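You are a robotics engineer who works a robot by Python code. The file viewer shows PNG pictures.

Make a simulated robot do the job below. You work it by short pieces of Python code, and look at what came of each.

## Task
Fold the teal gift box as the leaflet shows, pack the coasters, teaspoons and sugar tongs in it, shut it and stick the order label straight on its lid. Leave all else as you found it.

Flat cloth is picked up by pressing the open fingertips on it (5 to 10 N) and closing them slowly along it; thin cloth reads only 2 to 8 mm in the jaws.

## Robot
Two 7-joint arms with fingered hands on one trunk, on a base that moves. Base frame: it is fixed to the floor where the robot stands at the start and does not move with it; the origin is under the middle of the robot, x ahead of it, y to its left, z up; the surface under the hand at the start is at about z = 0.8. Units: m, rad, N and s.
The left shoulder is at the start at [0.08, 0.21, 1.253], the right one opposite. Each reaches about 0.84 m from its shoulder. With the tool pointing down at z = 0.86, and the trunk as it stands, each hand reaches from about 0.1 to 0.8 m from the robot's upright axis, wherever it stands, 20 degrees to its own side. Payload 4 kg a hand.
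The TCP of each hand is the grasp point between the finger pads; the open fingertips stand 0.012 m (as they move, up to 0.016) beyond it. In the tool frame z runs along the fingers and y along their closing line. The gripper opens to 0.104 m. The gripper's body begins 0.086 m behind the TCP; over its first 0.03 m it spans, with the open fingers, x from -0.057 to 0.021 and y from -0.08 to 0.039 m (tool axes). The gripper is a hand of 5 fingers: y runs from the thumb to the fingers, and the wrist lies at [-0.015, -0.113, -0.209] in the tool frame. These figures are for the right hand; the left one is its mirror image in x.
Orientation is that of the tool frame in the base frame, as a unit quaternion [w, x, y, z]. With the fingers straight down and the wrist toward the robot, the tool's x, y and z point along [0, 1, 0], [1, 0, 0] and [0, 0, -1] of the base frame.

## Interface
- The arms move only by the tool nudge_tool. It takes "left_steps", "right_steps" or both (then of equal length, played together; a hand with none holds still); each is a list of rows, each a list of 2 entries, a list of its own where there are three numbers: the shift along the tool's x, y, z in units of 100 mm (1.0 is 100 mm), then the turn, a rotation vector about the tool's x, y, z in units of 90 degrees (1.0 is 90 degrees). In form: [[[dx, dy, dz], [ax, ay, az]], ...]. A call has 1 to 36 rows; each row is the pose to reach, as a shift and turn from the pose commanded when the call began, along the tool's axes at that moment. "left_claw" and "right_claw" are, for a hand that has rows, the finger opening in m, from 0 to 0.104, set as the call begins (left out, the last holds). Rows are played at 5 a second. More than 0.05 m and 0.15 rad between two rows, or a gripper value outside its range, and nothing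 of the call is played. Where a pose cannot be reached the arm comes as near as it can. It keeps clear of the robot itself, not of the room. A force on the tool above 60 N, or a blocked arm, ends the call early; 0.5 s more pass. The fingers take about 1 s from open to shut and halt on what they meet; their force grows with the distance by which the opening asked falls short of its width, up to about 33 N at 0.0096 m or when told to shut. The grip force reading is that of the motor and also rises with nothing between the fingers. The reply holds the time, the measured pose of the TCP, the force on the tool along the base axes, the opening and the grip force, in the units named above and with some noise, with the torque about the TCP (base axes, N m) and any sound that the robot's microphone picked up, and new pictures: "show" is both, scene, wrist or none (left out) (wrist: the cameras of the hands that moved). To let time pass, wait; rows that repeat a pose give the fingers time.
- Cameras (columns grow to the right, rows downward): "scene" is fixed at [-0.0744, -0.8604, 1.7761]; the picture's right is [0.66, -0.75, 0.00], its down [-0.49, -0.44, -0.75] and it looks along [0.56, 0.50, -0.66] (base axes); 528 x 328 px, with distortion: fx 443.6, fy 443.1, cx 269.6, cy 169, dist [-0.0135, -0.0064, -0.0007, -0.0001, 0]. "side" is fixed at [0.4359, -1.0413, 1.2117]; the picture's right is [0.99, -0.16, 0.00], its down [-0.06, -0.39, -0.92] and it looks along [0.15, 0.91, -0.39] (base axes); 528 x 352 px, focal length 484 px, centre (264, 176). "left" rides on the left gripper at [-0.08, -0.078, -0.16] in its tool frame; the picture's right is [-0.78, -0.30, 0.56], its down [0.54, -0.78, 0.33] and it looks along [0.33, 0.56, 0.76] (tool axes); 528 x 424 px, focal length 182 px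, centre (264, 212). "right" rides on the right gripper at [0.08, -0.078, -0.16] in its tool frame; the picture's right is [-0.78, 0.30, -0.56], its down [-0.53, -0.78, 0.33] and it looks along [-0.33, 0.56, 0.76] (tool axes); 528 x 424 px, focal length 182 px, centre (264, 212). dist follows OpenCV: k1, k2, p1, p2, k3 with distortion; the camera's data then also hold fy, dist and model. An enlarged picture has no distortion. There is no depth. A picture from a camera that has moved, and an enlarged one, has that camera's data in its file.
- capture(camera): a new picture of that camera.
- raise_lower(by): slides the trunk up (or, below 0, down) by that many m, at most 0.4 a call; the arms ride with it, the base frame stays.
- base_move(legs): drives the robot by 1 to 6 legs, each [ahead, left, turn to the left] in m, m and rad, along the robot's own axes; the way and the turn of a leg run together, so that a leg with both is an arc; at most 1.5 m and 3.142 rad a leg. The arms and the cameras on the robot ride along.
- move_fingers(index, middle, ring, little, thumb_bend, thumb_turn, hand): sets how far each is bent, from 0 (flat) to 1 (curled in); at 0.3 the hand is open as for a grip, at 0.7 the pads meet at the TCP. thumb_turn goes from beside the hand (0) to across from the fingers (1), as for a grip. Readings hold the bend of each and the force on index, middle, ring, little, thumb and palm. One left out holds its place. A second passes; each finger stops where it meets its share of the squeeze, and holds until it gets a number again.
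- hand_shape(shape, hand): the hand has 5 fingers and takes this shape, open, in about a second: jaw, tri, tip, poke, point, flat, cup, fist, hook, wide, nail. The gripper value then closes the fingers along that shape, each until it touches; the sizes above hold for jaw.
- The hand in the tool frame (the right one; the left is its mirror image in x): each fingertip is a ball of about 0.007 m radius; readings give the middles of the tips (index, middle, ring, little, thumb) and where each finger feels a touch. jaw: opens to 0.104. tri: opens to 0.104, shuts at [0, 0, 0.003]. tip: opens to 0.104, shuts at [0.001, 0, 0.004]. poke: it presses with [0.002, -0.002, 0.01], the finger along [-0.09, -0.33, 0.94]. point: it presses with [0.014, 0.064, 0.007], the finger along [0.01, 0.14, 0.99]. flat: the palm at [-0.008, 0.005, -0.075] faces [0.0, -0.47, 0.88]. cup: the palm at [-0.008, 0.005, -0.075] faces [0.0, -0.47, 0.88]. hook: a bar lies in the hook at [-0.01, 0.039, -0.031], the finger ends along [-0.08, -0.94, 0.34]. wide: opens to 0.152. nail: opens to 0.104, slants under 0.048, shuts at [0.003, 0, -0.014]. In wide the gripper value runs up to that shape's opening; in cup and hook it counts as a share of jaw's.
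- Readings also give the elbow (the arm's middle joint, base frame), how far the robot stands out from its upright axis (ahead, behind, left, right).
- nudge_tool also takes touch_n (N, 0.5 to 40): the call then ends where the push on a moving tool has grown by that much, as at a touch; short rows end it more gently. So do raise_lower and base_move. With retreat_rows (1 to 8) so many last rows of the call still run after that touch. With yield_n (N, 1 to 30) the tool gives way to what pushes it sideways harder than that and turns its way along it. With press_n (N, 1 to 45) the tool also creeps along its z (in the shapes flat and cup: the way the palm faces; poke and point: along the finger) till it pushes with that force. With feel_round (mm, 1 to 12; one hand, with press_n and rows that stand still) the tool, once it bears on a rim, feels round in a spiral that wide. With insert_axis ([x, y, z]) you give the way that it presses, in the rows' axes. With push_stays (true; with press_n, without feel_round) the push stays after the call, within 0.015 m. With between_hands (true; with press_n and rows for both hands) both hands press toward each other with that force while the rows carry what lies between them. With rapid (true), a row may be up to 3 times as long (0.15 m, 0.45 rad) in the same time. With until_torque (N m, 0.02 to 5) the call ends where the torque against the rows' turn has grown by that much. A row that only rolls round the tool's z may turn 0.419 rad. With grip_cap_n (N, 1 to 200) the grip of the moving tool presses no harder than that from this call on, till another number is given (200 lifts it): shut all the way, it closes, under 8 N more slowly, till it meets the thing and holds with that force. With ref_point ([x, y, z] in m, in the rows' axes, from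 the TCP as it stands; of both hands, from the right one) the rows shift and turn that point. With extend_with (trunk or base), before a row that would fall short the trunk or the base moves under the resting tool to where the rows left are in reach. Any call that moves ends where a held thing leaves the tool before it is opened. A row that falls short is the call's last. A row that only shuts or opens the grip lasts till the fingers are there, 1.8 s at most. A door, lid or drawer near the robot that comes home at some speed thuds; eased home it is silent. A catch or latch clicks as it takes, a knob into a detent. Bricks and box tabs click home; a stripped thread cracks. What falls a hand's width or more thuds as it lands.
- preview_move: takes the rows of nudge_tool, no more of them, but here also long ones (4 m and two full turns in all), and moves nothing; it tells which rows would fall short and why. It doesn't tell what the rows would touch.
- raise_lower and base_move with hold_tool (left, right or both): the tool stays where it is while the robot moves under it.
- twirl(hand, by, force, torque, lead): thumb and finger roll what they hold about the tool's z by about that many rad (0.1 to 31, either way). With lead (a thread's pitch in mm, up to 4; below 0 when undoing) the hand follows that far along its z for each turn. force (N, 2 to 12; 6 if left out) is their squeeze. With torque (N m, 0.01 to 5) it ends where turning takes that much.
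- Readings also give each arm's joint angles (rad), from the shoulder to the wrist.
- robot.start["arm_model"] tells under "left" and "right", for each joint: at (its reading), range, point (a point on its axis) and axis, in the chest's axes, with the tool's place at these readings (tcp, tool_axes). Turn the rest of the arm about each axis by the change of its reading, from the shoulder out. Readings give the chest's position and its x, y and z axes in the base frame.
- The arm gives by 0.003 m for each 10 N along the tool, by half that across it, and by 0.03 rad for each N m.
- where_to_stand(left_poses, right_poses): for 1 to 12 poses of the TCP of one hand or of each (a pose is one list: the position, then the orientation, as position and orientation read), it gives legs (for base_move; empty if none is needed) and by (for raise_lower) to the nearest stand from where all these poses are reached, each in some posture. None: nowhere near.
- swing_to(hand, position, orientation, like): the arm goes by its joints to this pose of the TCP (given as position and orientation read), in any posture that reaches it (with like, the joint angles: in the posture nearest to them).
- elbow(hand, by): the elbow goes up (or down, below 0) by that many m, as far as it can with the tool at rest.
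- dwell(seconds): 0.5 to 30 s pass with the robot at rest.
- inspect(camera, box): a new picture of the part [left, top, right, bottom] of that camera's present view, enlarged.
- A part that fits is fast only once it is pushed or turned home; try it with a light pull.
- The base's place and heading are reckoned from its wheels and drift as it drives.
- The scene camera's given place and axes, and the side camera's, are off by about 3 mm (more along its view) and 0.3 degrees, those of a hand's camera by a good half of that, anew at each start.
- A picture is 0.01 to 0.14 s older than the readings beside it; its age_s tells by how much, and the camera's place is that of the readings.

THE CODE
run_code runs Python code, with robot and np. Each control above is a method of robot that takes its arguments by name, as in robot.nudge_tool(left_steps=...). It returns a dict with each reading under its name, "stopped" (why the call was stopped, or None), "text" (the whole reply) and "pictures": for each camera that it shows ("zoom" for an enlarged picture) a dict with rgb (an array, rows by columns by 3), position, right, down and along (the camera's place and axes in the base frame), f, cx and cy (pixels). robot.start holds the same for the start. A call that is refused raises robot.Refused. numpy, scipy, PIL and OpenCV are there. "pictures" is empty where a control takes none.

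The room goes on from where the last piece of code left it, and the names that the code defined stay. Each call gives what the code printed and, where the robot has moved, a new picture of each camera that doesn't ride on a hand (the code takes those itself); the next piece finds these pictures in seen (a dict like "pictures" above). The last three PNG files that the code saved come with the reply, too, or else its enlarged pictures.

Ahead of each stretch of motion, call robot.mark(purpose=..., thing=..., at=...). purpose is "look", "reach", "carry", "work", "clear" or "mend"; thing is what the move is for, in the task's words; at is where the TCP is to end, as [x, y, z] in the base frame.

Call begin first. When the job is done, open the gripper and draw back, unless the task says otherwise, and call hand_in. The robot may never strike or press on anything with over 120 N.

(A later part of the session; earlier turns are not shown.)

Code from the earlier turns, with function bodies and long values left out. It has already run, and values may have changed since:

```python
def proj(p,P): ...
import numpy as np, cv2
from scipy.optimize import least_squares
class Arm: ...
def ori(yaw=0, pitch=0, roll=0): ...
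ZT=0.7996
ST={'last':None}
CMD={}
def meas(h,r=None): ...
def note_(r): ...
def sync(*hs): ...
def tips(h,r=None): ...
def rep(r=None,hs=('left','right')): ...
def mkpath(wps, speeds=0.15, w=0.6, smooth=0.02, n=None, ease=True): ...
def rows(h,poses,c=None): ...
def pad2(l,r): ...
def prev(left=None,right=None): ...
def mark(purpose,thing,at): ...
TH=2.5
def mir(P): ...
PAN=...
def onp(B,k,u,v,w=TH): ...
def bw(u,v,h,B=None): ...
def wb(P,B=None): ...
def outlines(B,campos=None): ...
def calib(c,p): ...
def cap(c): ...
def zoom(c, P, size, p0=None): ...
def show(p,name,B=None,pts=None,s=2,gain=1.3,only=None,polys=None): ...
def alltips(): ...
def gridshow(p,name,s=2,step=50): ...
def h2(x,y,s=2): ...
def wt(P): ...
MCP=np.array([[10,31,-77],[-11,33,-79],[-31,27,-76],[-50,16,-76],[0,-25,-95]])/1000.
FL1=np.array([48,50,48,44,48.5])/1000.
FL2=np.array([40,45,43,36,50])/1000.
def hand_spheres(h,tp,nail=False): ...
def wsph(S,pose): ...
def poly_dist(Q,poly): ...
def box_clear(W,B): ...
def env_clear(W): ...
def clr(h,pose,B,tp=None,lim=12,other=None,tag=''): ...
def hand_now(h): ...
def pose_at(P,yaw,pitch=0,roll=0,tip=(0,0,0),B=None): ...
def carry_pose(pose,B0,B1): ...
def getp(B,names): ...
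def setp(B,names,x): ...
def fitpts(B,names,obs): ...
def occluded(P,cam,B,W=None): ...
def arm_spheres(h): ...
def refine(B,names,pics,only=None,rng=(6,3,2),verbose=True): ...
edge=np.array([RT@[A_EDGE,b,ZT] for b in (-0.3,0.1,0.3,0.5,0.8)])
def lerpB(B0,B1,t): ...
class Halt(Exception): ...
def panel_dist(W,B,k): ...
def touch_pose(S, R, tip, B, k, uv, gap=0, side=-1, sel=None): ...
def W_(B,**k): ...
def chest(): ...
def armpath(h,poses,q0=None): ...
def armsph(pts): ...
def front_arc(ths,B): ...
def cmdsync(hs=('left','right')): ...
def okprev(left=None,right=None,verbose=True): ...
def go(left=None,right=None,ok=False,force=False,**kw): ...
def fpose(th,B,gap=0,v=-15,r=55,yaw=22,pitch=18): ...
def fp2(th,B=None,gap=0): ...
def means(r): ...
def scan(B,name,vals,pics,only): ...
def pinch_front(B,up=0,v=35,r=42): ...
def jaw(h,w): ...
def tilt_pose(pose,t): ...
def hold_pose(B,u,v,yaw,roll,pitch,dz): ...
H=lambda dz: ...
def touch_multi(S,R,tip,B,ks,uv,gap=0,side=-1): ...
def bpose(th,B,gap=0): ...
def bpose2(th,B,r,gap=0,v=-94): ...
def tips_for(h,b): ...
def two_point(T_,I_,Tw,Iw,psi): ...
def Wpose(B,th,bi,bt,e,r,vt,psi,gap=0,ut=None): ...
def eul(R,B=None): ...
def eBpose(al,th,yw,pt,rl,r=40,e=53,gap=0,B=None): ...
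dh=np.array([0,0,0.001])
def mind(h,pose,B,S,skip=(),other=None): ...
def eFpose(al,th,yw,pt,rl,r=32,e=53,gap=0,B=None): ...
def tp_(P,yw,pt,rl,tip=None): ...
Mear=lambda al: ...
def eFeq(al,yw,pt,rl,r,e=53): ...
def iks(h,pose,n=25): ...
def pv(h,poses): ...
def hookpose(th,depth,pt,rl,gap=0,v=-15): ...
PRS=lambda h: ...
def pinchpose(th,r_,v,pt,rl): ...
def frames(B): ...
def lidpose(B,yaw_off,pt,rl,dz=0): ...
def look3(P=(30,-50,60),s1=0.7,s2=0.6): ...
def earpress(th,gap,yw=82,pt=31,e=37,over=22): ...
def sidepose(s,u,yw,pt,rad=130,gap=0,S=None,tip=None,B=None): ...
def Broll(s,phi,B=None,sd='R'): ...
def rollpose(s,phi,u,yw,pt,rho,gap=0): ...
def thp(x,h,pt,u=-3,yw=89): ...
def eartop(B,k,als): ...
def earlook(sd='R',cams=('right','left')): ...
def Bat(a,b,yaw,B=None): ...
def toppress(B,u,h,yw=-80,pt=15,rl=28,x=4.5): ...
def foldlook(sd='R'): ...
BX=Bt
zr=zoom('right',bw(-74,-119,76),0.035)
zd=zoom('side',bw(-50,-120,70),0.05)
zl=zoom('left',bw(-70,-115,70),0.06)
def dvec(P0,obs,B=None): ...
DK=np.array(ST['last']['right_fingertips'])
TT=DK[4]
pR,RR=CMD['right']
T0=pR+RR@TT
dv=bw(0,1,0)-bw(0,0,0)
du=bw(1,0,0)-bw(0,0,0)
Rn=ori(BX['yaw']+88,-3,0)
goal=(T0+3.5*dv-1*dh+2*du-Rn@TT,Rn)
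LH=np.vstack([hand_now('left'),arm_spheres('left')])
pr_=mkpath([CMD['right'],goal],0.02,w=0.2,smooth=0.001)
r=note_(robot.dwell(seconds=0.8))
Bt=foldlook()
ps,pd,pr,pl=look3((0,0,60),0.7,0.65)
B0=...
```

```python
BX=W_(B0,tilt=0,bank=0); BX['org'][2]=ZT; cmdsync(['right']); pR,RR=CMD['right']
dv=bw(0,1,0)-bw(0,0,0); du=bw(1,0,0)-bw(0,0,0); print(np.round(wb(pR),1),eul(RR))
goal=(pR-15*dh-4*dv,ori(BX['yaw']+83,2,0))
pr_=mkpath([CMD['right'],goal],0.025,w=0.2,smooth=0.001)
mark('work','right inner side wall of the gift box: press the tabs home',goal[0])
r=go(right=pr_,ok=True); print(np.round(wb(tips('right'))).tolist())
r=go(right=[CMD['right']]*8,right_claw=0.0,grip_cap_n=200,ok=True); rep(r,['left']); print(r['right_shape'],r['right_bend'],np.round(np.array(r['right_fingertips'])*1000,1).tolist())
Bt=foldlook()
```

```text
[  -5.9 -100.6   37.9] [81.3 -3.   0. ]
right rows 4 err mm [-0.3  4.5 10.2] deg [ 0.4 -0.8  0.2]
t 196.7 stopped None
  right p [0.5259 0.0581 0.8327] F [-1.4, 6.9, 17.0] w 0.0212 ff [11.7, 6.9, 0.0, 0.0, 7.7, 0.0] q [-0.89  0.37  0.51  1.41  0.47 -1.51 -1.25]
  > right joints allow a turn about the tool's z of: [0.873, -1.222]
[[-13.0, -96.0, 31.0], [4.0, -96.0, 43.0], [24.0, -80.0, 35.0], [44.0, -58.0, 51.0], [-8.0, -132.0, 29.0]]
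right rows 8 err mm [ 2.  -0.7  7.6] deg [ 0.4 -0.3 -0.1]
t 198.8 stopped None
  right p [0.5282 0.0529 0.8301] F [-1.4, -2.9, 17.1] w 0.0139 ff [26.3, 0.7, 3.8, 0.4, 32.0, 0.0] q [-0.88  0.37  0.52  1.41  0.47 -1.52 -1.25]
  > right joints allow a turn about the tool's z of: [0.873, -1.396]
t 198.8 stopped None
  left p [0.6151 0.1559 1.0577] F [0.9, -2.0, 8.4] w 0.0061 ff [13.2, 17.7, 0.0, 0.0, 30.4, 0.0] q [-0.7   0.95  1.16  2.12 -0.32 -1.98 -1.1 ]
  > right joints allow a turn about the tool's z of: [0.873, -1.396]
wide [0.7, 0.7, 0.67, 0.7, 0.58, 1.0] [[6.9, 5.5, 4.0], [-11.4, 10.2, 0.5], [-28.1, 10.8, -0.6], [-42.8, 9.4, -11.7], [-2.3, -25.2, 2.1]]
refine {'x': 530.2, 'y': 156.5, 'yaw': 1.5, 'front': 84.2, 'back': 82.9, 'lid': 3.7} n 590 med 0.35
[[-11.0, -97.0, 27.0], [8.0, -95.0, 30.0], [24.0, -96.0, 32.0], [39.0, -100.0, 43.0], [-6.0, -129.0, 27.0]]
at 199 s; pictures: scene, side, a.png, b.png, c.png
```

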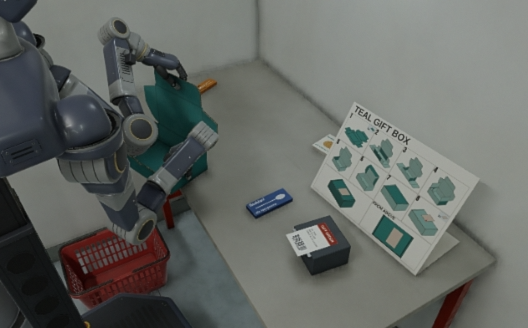

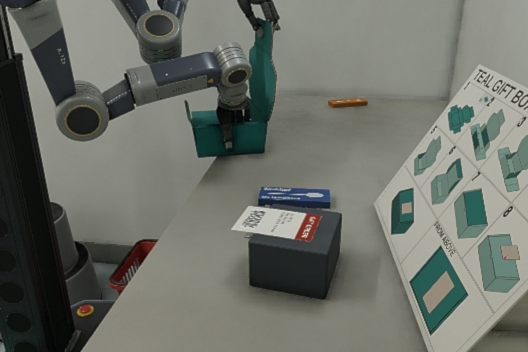

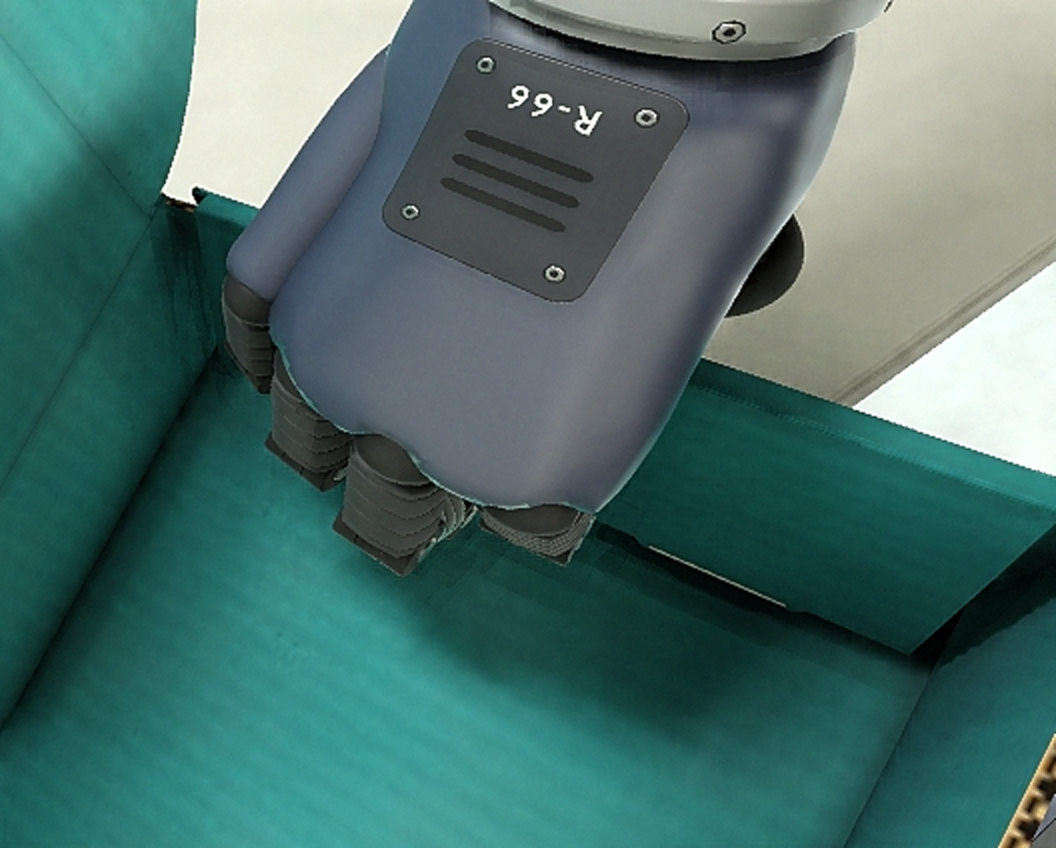

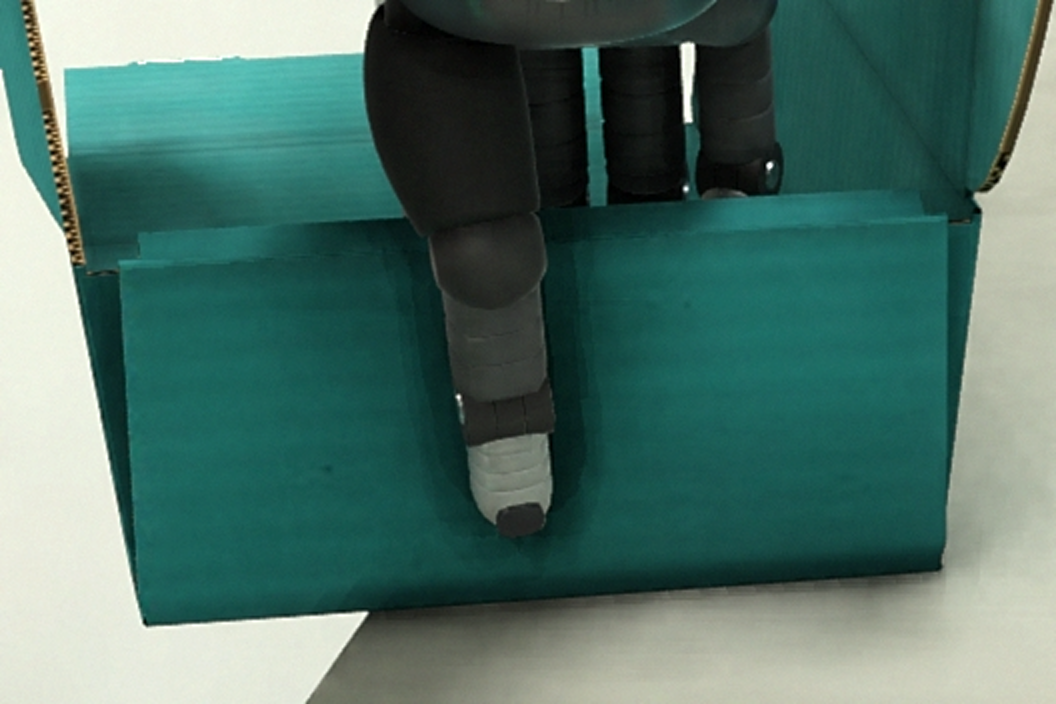

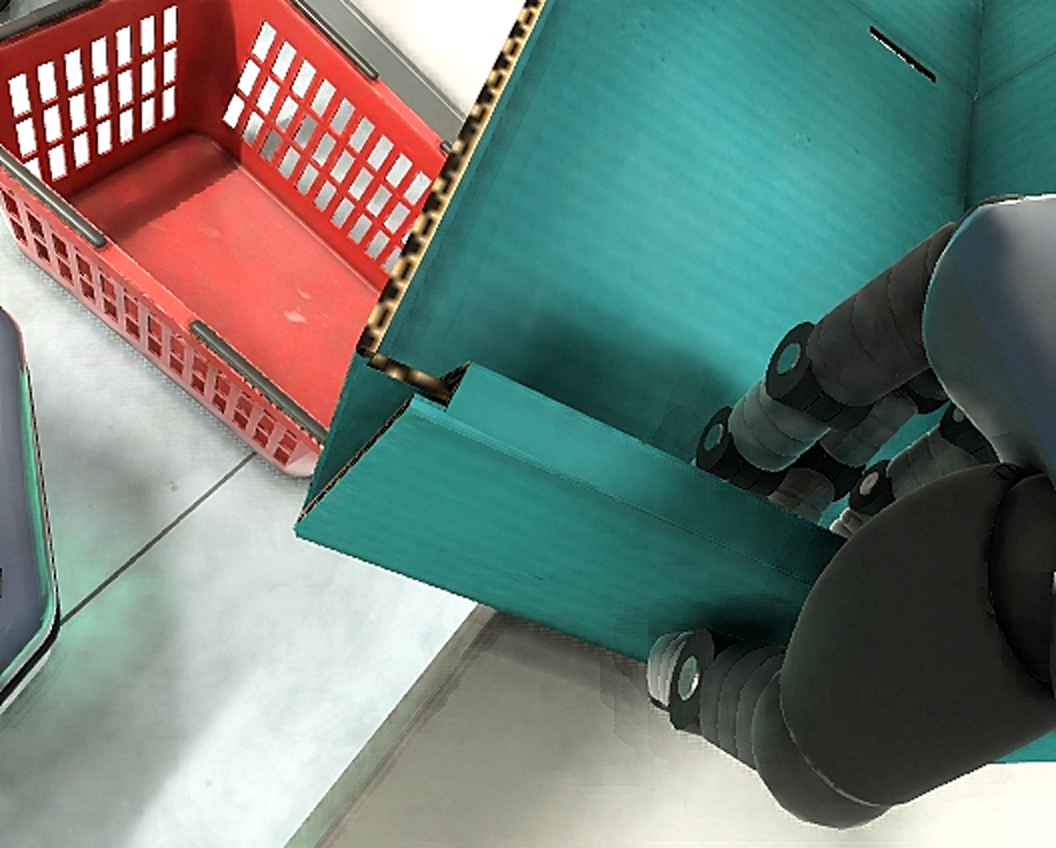

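```python
Bold=W_(BX,org=np.array([0.5436,0.1679,ZT]),yaw=-5.3); BX=Bt
def tri2(obs):
    def f(x): return np.concatenate([proj(p,x)[0]-np.array(h2(*a)) for p,a in obs])
    s=least_squares(f,bw(-75,-100,50,Bold)); return s.x,np.round(s.fun,1)
P={}
for k,o in {'outer top':[(zr,(400,416)),(zl,(752,428)),(zd,(368,346))],'A':[(zr,(459,452)),(zl,(682,411)),(zd,(390,346))],'B':[(zr,(513,362)),(zl,(655,452)),(zd,(391,314))],'corner':[(zr,(517,260)),(zl,(218,846))],'outer bottom':[(zr,(104,808)),(zd,(395,697))],'front top':[(zr,(276,297)),(zl,(866,562)),(zd,(321,345))]}.items():
    x,res=tri2(o); P[k]=wb(x,Bold); print(k,np.round(P[k],1),res)
print('inner len',np.linalg.norm((P['corner']-P['B'])[1:]))
z=zoom('left',bw(-45,-95,5),0.09); show(z,'a.png',None,gain=3.0)
z=zoom('left',bw(60,-100,5),0.09); show(z,'b.png',None,gain=3.0)
```

```text
outer top [ -80.5 -122.1   74.3] [5.3 4.8 4.9 6.6 2.5 0.3]
A [ -76.4 -121.4   73.3] [3.9 2.5 3.7 3.9 2.3 2. ]
B [ -76.3 -115.8   77.2] [4.8 2.2 4.2 3.7 2.3 4.1]
corner [-72.7 -66.7  27.4] [3.  2.8 1.9 2.7]
outer bottom [ -80.4 -121.3    0.8] [-0. -0.  0. -0.]
front top [ -90.3 -116.4   71.5] [5.8 3.2 5.1 4.3 2.1 3.9]
inner len 69.95180697760101
at 199 s; pictures: a.png, b.png
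```

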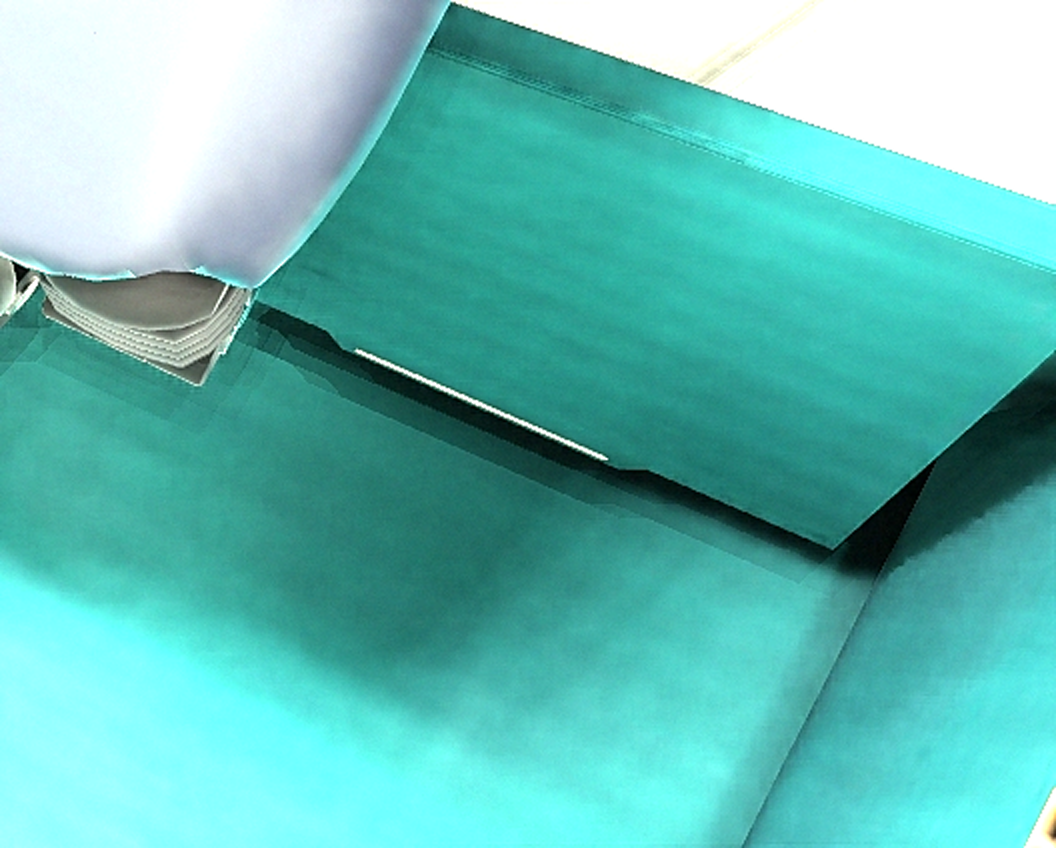

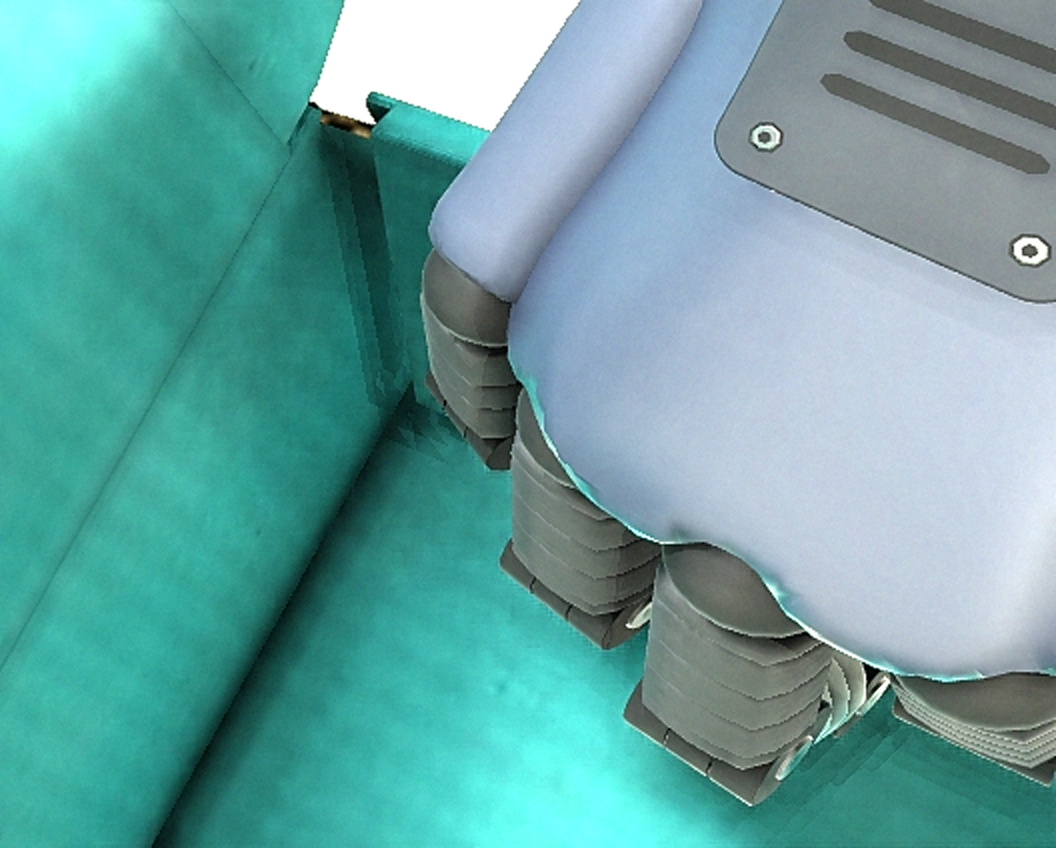

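```python
cmdsync(); dv=bw(0,1,0)-bw(0,0,0); du=bw(1,0,0)-bw(0,0,0)
PK=tips_for('left',[0.72,1,1,1,0.7]); PK[0]=[-0.002,0.0003,0.0034]; PK[4]=[0.0,-0.03,-0.02]; SPK=hand_spheres('left',PK)
a0,b0,_=wt(BX['org']); BT=Bat(0.535,0.17,4); pm,Rm=meas('right'); G0=(pm-0.3*dh,CMD['right'][1]); GT=carry_pose(G0,BX,BT)
q,e,pts=armpath('right',[G0,carry_pose(G0,BX,lerpB(BX,BT,0.5)),GT])[-1]; print(np.round(q,2),e)
RH=np.vstack([wsph(hand_spheres('right',ST['last']['right_fingertips']),GT),armsph(pts)])
BTf=W_(BT,sideR=90,stripR=58,innerR=80,front=82,back=82,lid=0)
res=[]
for u in (-50,-60):
  for yw in (-90,-70,-50,-30,-10,10):
    for pt in (10,25,40):
      for rl in (-30,-15,0,15,30):
        p=pose_at((u,-118.5,86),yw,pt,rl,PK[0],BT); W=wsph(SPK,p)
        d=((np.linalg.norm(W[:,None,:3]-RH[None,:,:3],axis=-1)-W[:,None,3]-RH[None,:,3])*1000).min()
        W2=W[W[:,4]!=0]; db=min(v[0] for v in box_clear(W2,BTf).values())
        f=p[1]@np.array([0.09,-0.33,0.94]); tilt=np.degrees(np.arccos(-f[2]))
        if d>6 and db>8: res.append((round(tilt),u,yw,pt,rl,round(d),round(db)))
res.sort(); print(res[:25])
```

```text
[-0.46  0.48  0.6   1.29  0.41 -1.81 -1.68] 7.446831890814498e-09
[]
at 199 s; pictures: scene, side
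```

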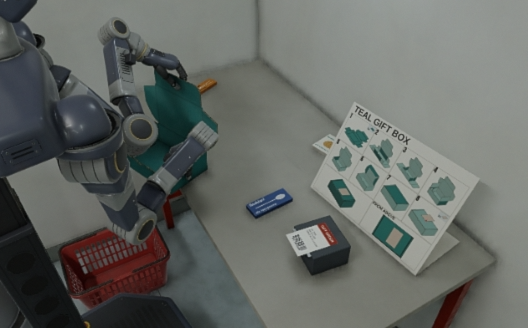

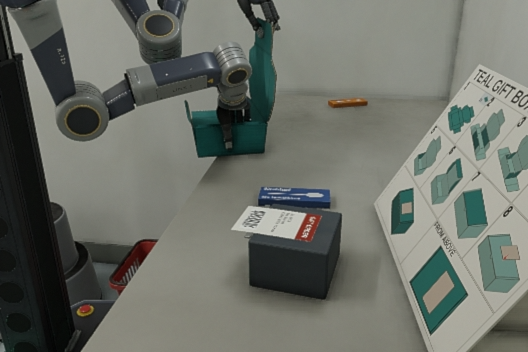

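```python
BT=Bat(a0+0.067,b0-0.02,BX['yaw']); mL=meas('left'); mR=meas('right')
GL=(mL[0]-0.8*dh,CMD['left'][1]); GR=(mR[0]-0.5*dh,CMD['right'][1])
n=9; ts=[0.5-0.5*np.cos(np.pi*(i+1)/n) for i in range(n)]
pl_=[GL]+[carry_pose(GL,BX,lerpB(BX,BT,t)) for t in ts]; pr_=[GR]+[carry_pose(GR,BX,lerpB(BX,BT,t)) for t in ts]
mark('mend','gift box: slide it back from the table edge',pr_[-1][0])
r=go(left=pl_,right=pr_,ok=True); print(np.round(np.array(r['right_fingertips'])*1000,1).tolist(),r['left_elbow'])
BX=W_(BT,sideR=89,stripR=58,innerR=105); ps,pd,pr,pl=look3((0,0,60),0.7,0.65)
BX=refine(BX,['x','y','yaw','front','back','lid'],[ps,pd,pr],only=['base','front','back','lid','dustR','dustL','sideL','innerL','eFL','eBL','sideR'],rng=(10,6,3,2))
show(ps,'a.png',BX,alltips(),polys=[edge]); show(pd,'b.png',BX,alltips())
print(np.round(wt(BX['org']),3),np.round(wb(np.array(edge)))[:,:2].tolist(),np.round(wb(tips('right'))).tolist(),eul(meas('right')[1]),np.round(wb(np.array(r['left_elbow']))))
```

```text
left rows 10 err mm [0.1 0.3 2.9] deg [-0.3 -0.3  0.1]
right rows 10 err mm [-1.4 -0.   1. ] deg [0.2 0.  0.2]
t 201.1 stopped None
  left p [0.6725 0.1161 1.0598] F [0.9, 2.7, 4.3] w 0.0061 ff [12.3, 18.9, 0.0, 0.0, 30.3, 0.0] q [-0.72  1.01  1.1   1.91 -0.37 -1.8  -0.98]
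  right p [0.5841 0.0128 0.8306] F [-4.2, -0.5, 3.7] w 0.0126 ff [23.4, 0.3, 3.8, 0.2, 28.3, 0.1] q [-0.71  0.54  0.55  1.2   0.4  -1.58 -1.42]
  > left joints allow a turn about the tool's z of: [2.094, -3.665]
  > right joints allow a turn about the tool's z of: [1.396, -1.571]
[[6.9, 5.5, 4.0], [-11.4, 10.2, 0.5], [-28.1, 9.7, -0.1], [-43.3, 10.9, -13.8], [-2.1, -23.3, 1.1]] [0.3922, 0.0199, 1.0847]
refine {'x': 588.0, 'y': 120.2, 'yaw': 1.6, 'front': 84.0, 'back': 83.3, 'lid': 3.1} n 797 med 0.27
[0.52  0.299 0.8  ] [[-260.0, -543.0], [-123.0, -167.0], [-55.0, 21.0], [13.0, 209.0], [116.0, 491.0]] [[-13.0, -101.0, 27.0], [6.0, -98.0, 31.0], [22.0, -101.0, 31.0], [37.0, -102.0, 45.0], [-8.0, -131.0, 29.0]] [83.   2.2 -0. ] [-199.  -95.  285.]
at 201 s; pictures: scene, side, a.png, b.png
```

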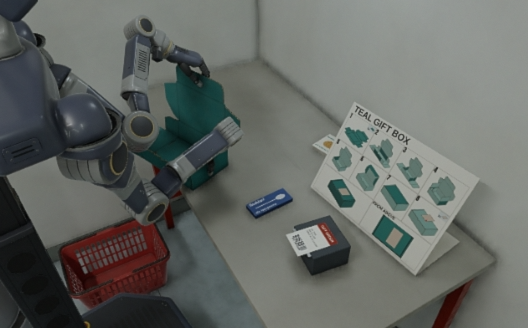

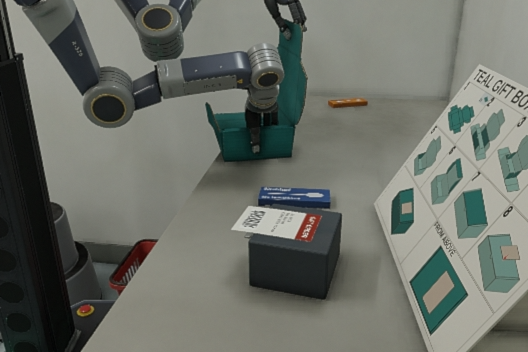

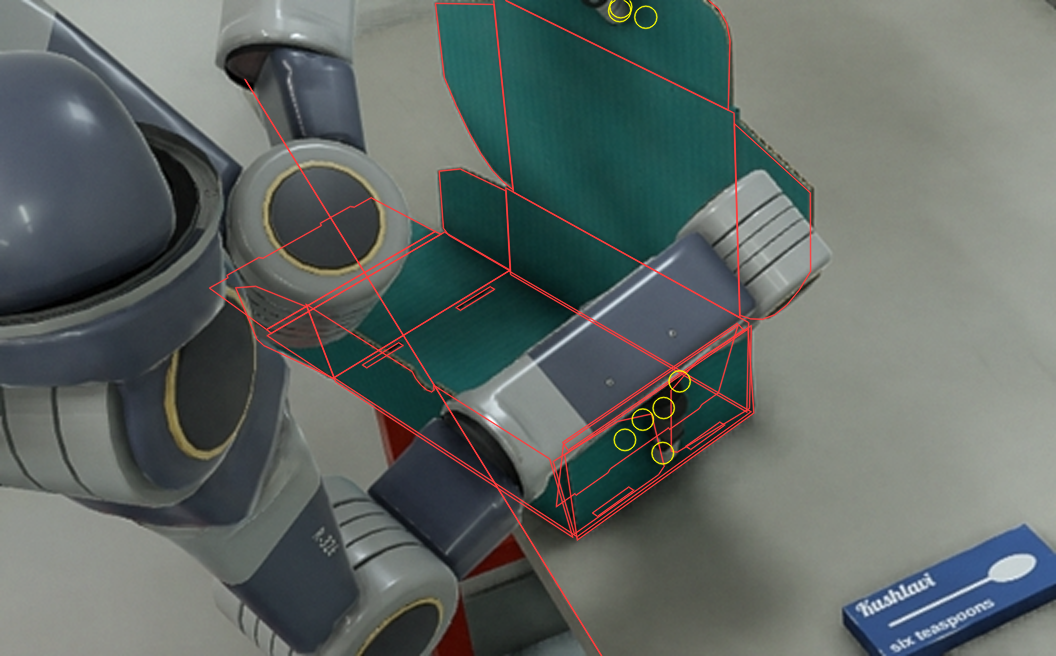

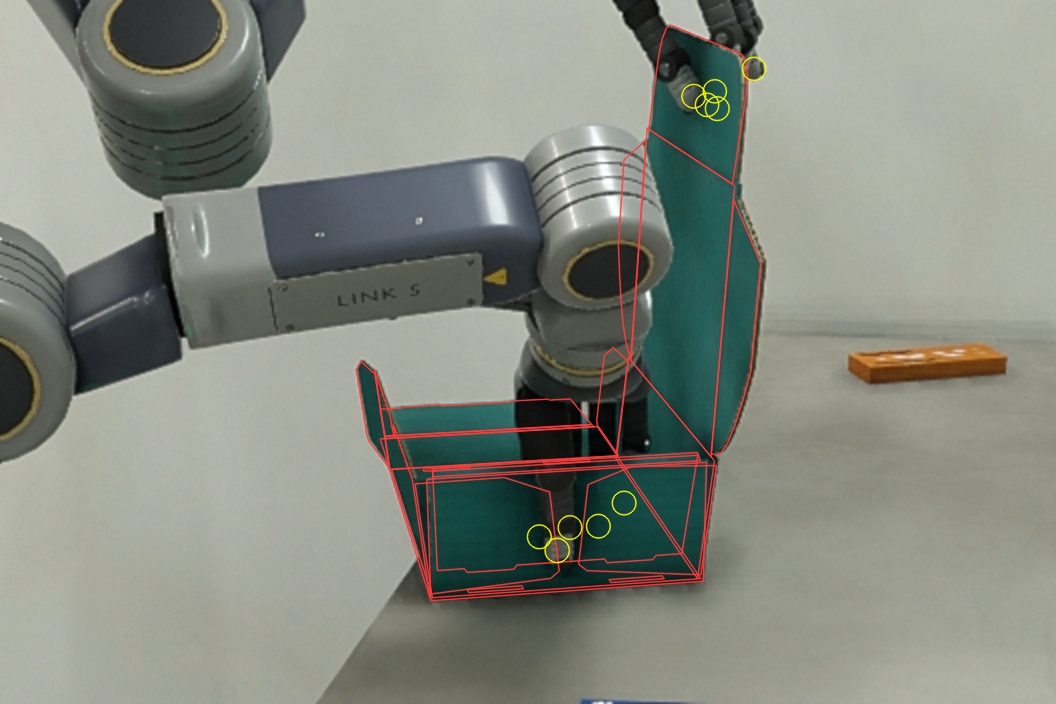

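```python
import inspect as _i, time
import types
ps=look3((0,-80,60),0.55,0.45)
```

```text
at 201 s; pictures: 911_zoom.png, 913_zoom.png
```

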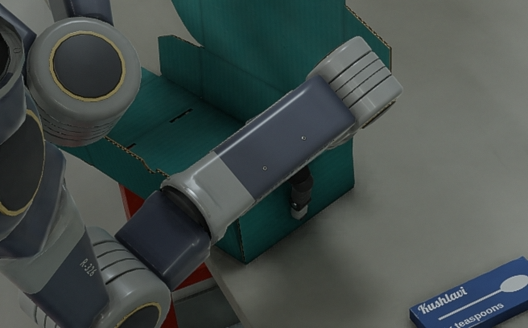

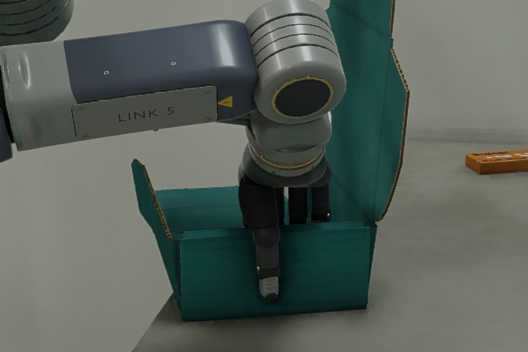

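```python
show(cap('scene'),'a.png',None,s=2); show(zoom('left',bw(0,-105,35),0.26),'b.png',None,gain=1.8); show(cap('right'),'c.png',None,gain=1.6)
print(PAN); print(TH, MCP, FL1, FL2)
```

```text
{'base': (None, None, None, [(-79.3, 123), (79.3, 123), (79.3, -123), (-79.3, -123)]), 'front': ('base', (-79.3, 0), (0, 1), [(-79.3, 120), (-152, 120), (np.float64(-152.0), np.float64(10.5)), (np.float64(-146.75), np.float64(9.093266739736606)), (np.float64(-142.9067332602634), np.float64(5.250000000000001)), (np.float64(-141.5), np.float64(6.429395695523604e-16)), (np.float64(-142.9067332602634), np.float64(-5.249999999999997)), (np.float64(-146.75), np.float64(-9.093266739736604)), (np.float64(-152.0), np.float64(-10.5)), (-152, -120), (-79.3, -120)]), 'back': ('base', (79.3, 0), (0, -1), [(79.3, 120), (152, 120), (152, -120), (79.3, -120)]), 'lid': ('back', (152, 0), (0, -1), [(152, 112), (307, 112), (307, -112), (152, -112)]), 'tuck': ('lid', (307, 0), (0, -1), [(307, 107), (354, 107), (364, 104), (371, 97), (374, 87), (374, -87), (371, -97), (364, -104), (354, -107), (307, -107)]), 'dustL': ('lid', (0, 112), (1, 0), [(154, 112), (156, 122), (161, 133), (170, 144), (183, 155), (200, 166), (219, 176), (277, 176), (299.5, 112)]), 'eBL': ('back', (0, 120), (1, 0), [(82.3, 120), (82.3, 189), (86, 194.5), (134.5, 194.5), (146.5, 170), (149.5, 120)]), 'eFL': ('front', (0, 120), (1, 0), [(-82.3, 120), (-82.3, 189), (-86, 194.5), (-134.5, 194.5), (-146.5, 170), (-149.5, 120)]), 'sideL': ('base', (0, 123), (1, 0), [(-80.5, 123), (-80.5, 196.5), (80.5, 196.5), (80.5, 123)]), 'stripL': ('sideL', (0, 196.5), (1, 0), [(-77, 196.5), (-76.5, 202.5), (76.5, 202.5), (77, 196.5)]), 'innerL': ('stripL', (0, 202.5), (1, 0), [(-76.5, 202.5), (-73.5, 274), (-57.5, 274), (-56, 277), (-28, 277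), (-26.5, 274), (26.5, 274), (28, 277), (56, 277), (57.5, 274), (73.5, 274), (76.5, 202.5)]), 'dustR': ('lid', (0, -112), (-1, 0), [(299.5, -112), (277, -176), (219, -176), (200, -166), (183, -155), (170, -144), (161, -133), (156, -122), (154, -112)]), 'eBR': ('back', (0, -120), (-1, 0), [(149.5, -120), (146.5, -170), (134.5, -194.5), (86, -194.5), (82.3, -189), (82.3, -120)]), 'eFR': ('front', (0, -120), (-1, 0), [(-149.5, -120), (-146.5, -170), (-134.5, -194.5), (-86, -194.5), (-82.3, -189), (-82.3, -120)]), 'sideR': ('base', (0, -123), (-1, 0), [(80.5, -123), (80.5, -196.5), (-80.5, -196.5), (-80.5, -123)]), 'stripR': ('sideR', (0, -196.5), (-1, 0), [(77, -196.5), (76.5, -202.5), (-76.5, -202.5), (-77, -196.5)]), 'innerR': ('stripR', (0, -202.5), (-1, 0), [(76.5, -202.5), (73.5, -274), (57.5, -274), (56, -277), (28, -277), (26.5, -274), (-26.5, -274), (-28, -277), (-56, -277), (-57.5, -274), (-73.5, -274), (-76.5, -202.5)])}
2.5 [[ 0.01   0.031 -0.077]
 [-0.011  0.033 -0.079]
 [-0.031  0.027 -0.076]
 [-0.05   0.016 -0.076]
 [ 0.    -0.025 -0.095]] [0.048  0.05   0.048  0.044  0.0485] [0.04  0.045 0.043 0.036 0.05 ]
at 201 s; pictures: a.png, b.png, c.png
```

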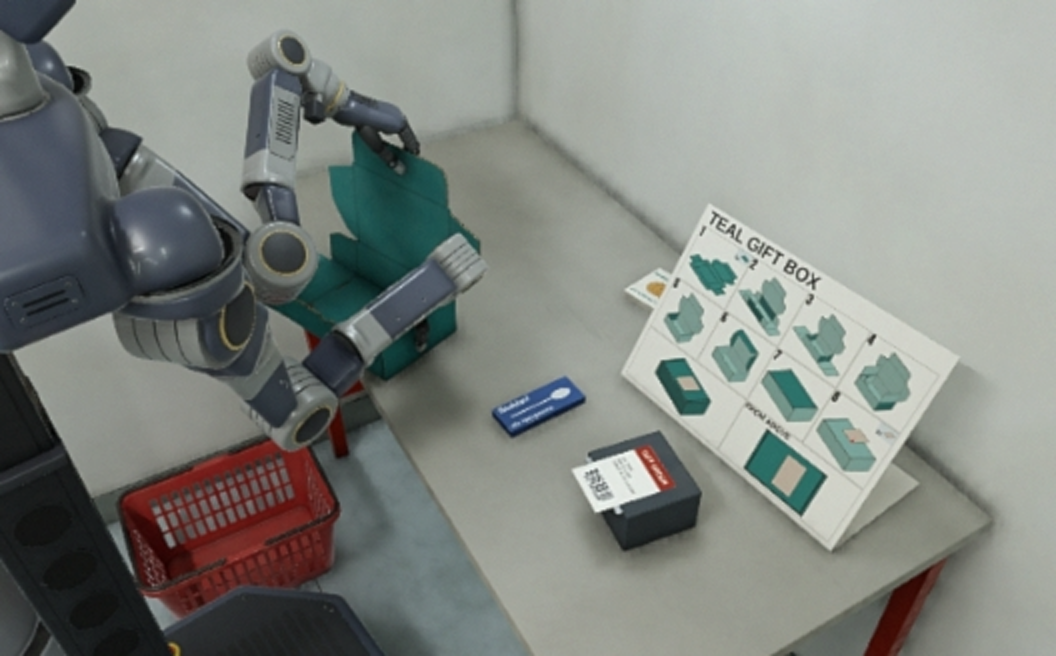

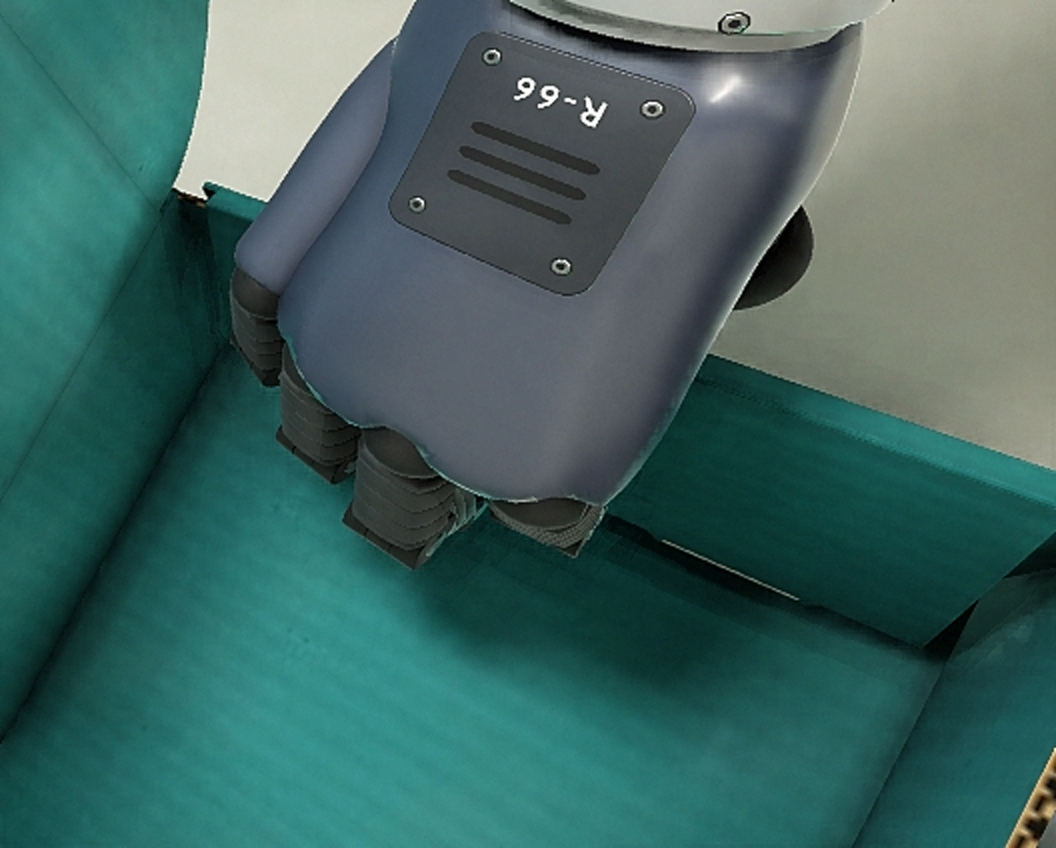

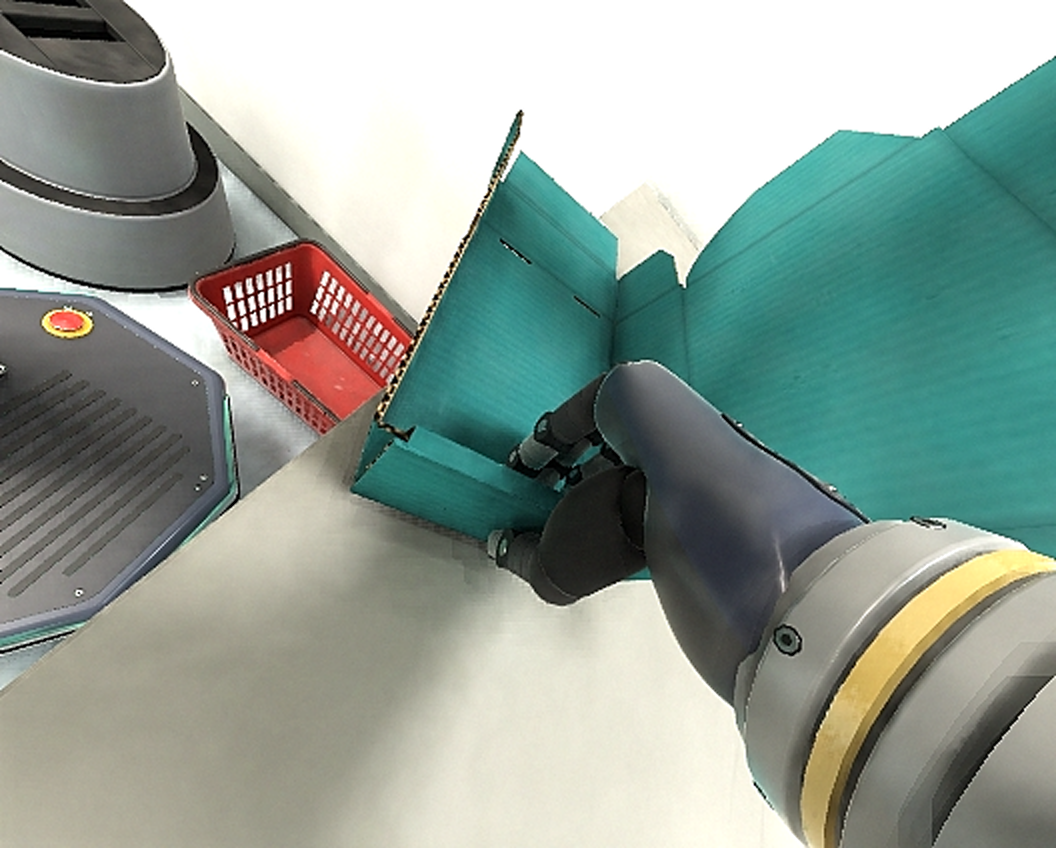

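```python
du=bw(1,0,0)-bw(0,0,0); dv=bw(0,1,0)-bw(0,0,0); dh=np.array([0,0,0.001])
z1=zoom('left',bw(-50,-105,10),0.12); z2=zoom('right',bw(-72,-118,70),0.07); z3=zoom('side',bw(0,-120,60),0.22)
show(z1,'a.png',None,gain=2.6); show(z2,'b.png',None,gain=1.8); show(z3,'c.png',None,gain=2.0)
print(wb(z1['position'],BX),wb(z2['position'],BX),wb(z3['position'],BX))
```

```text
[-40.4425577  -21.93172435 408.43283934] [ -94.67270115 -175.91490249  188.9486522 ] [ -185.00398915 -1156.89821027   410.67017186]
at 201 s; pictures: a.png, b.png, c.png
```

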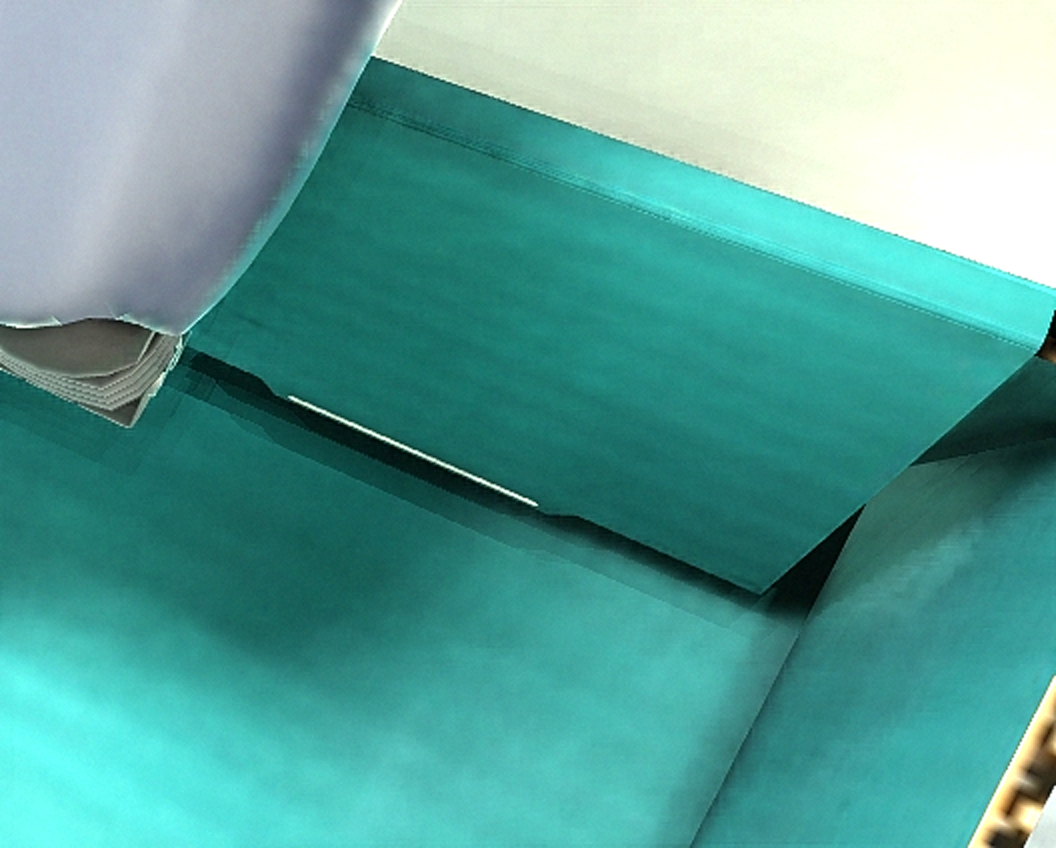

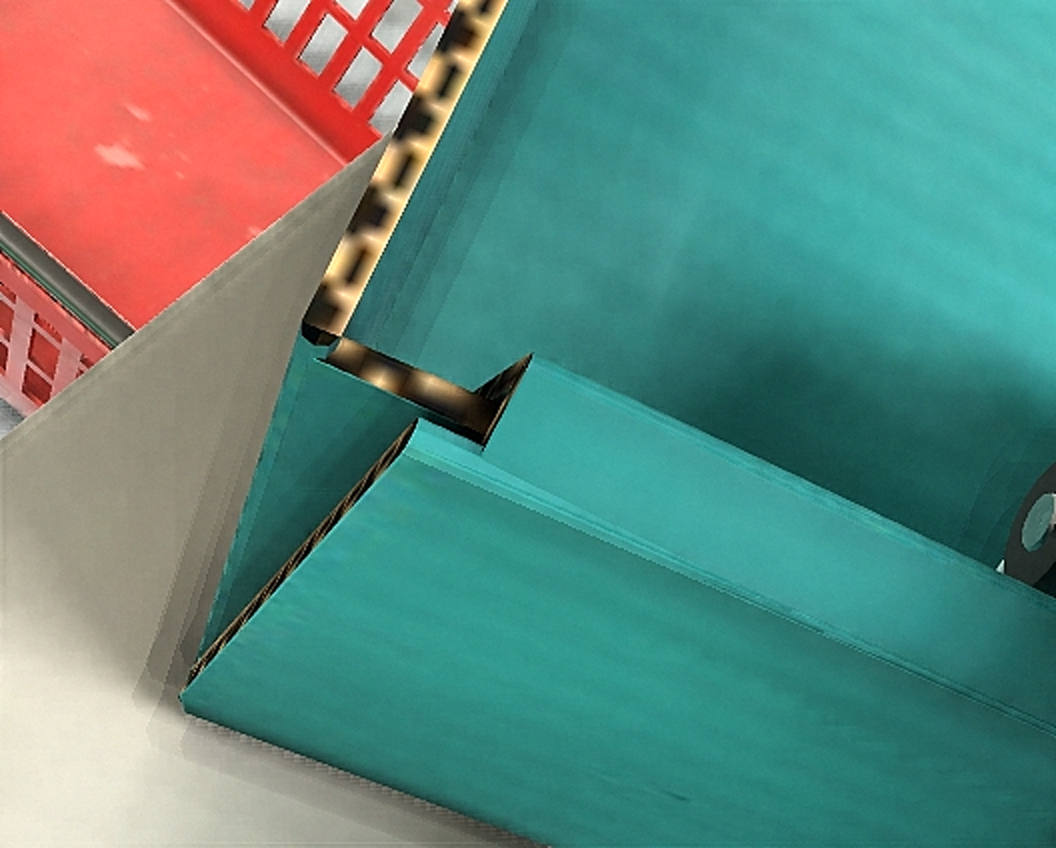

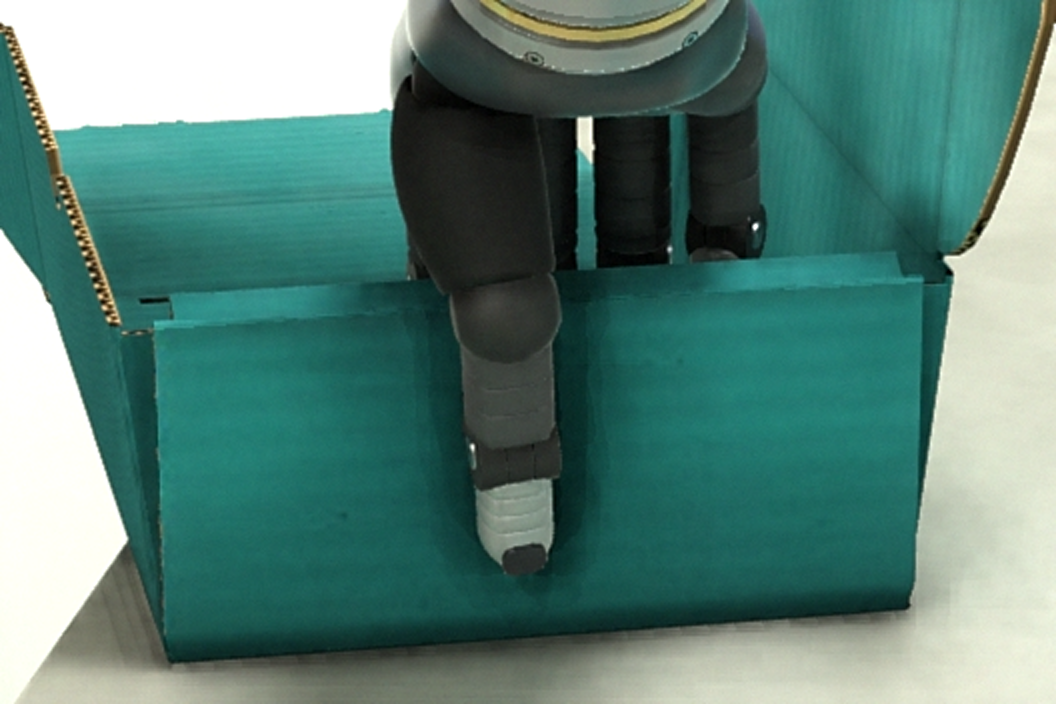

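```python
z1=zoom('left',bw(-50,-105,20),0.16)
slot=[bw(-58,-114,2.5),bw(-26,-114,2.5),bw(-26,-119,2.5),bw(-58,-119,2.5),bw(-58,-114,2.5)]
show(z1,'a.png',W_(BX,stripR=58,innerR=105),gain=2.4,polys=[slot],only=['base','front','innerR','stripR'])
show(z1,'b.png',W_(BX,stripR=58,innerR=120),gain=2.4,polys=[slot],only=['base','front','innerR','stripR'])
```

```text
at 201 s; pictures: a.png, b.png
```

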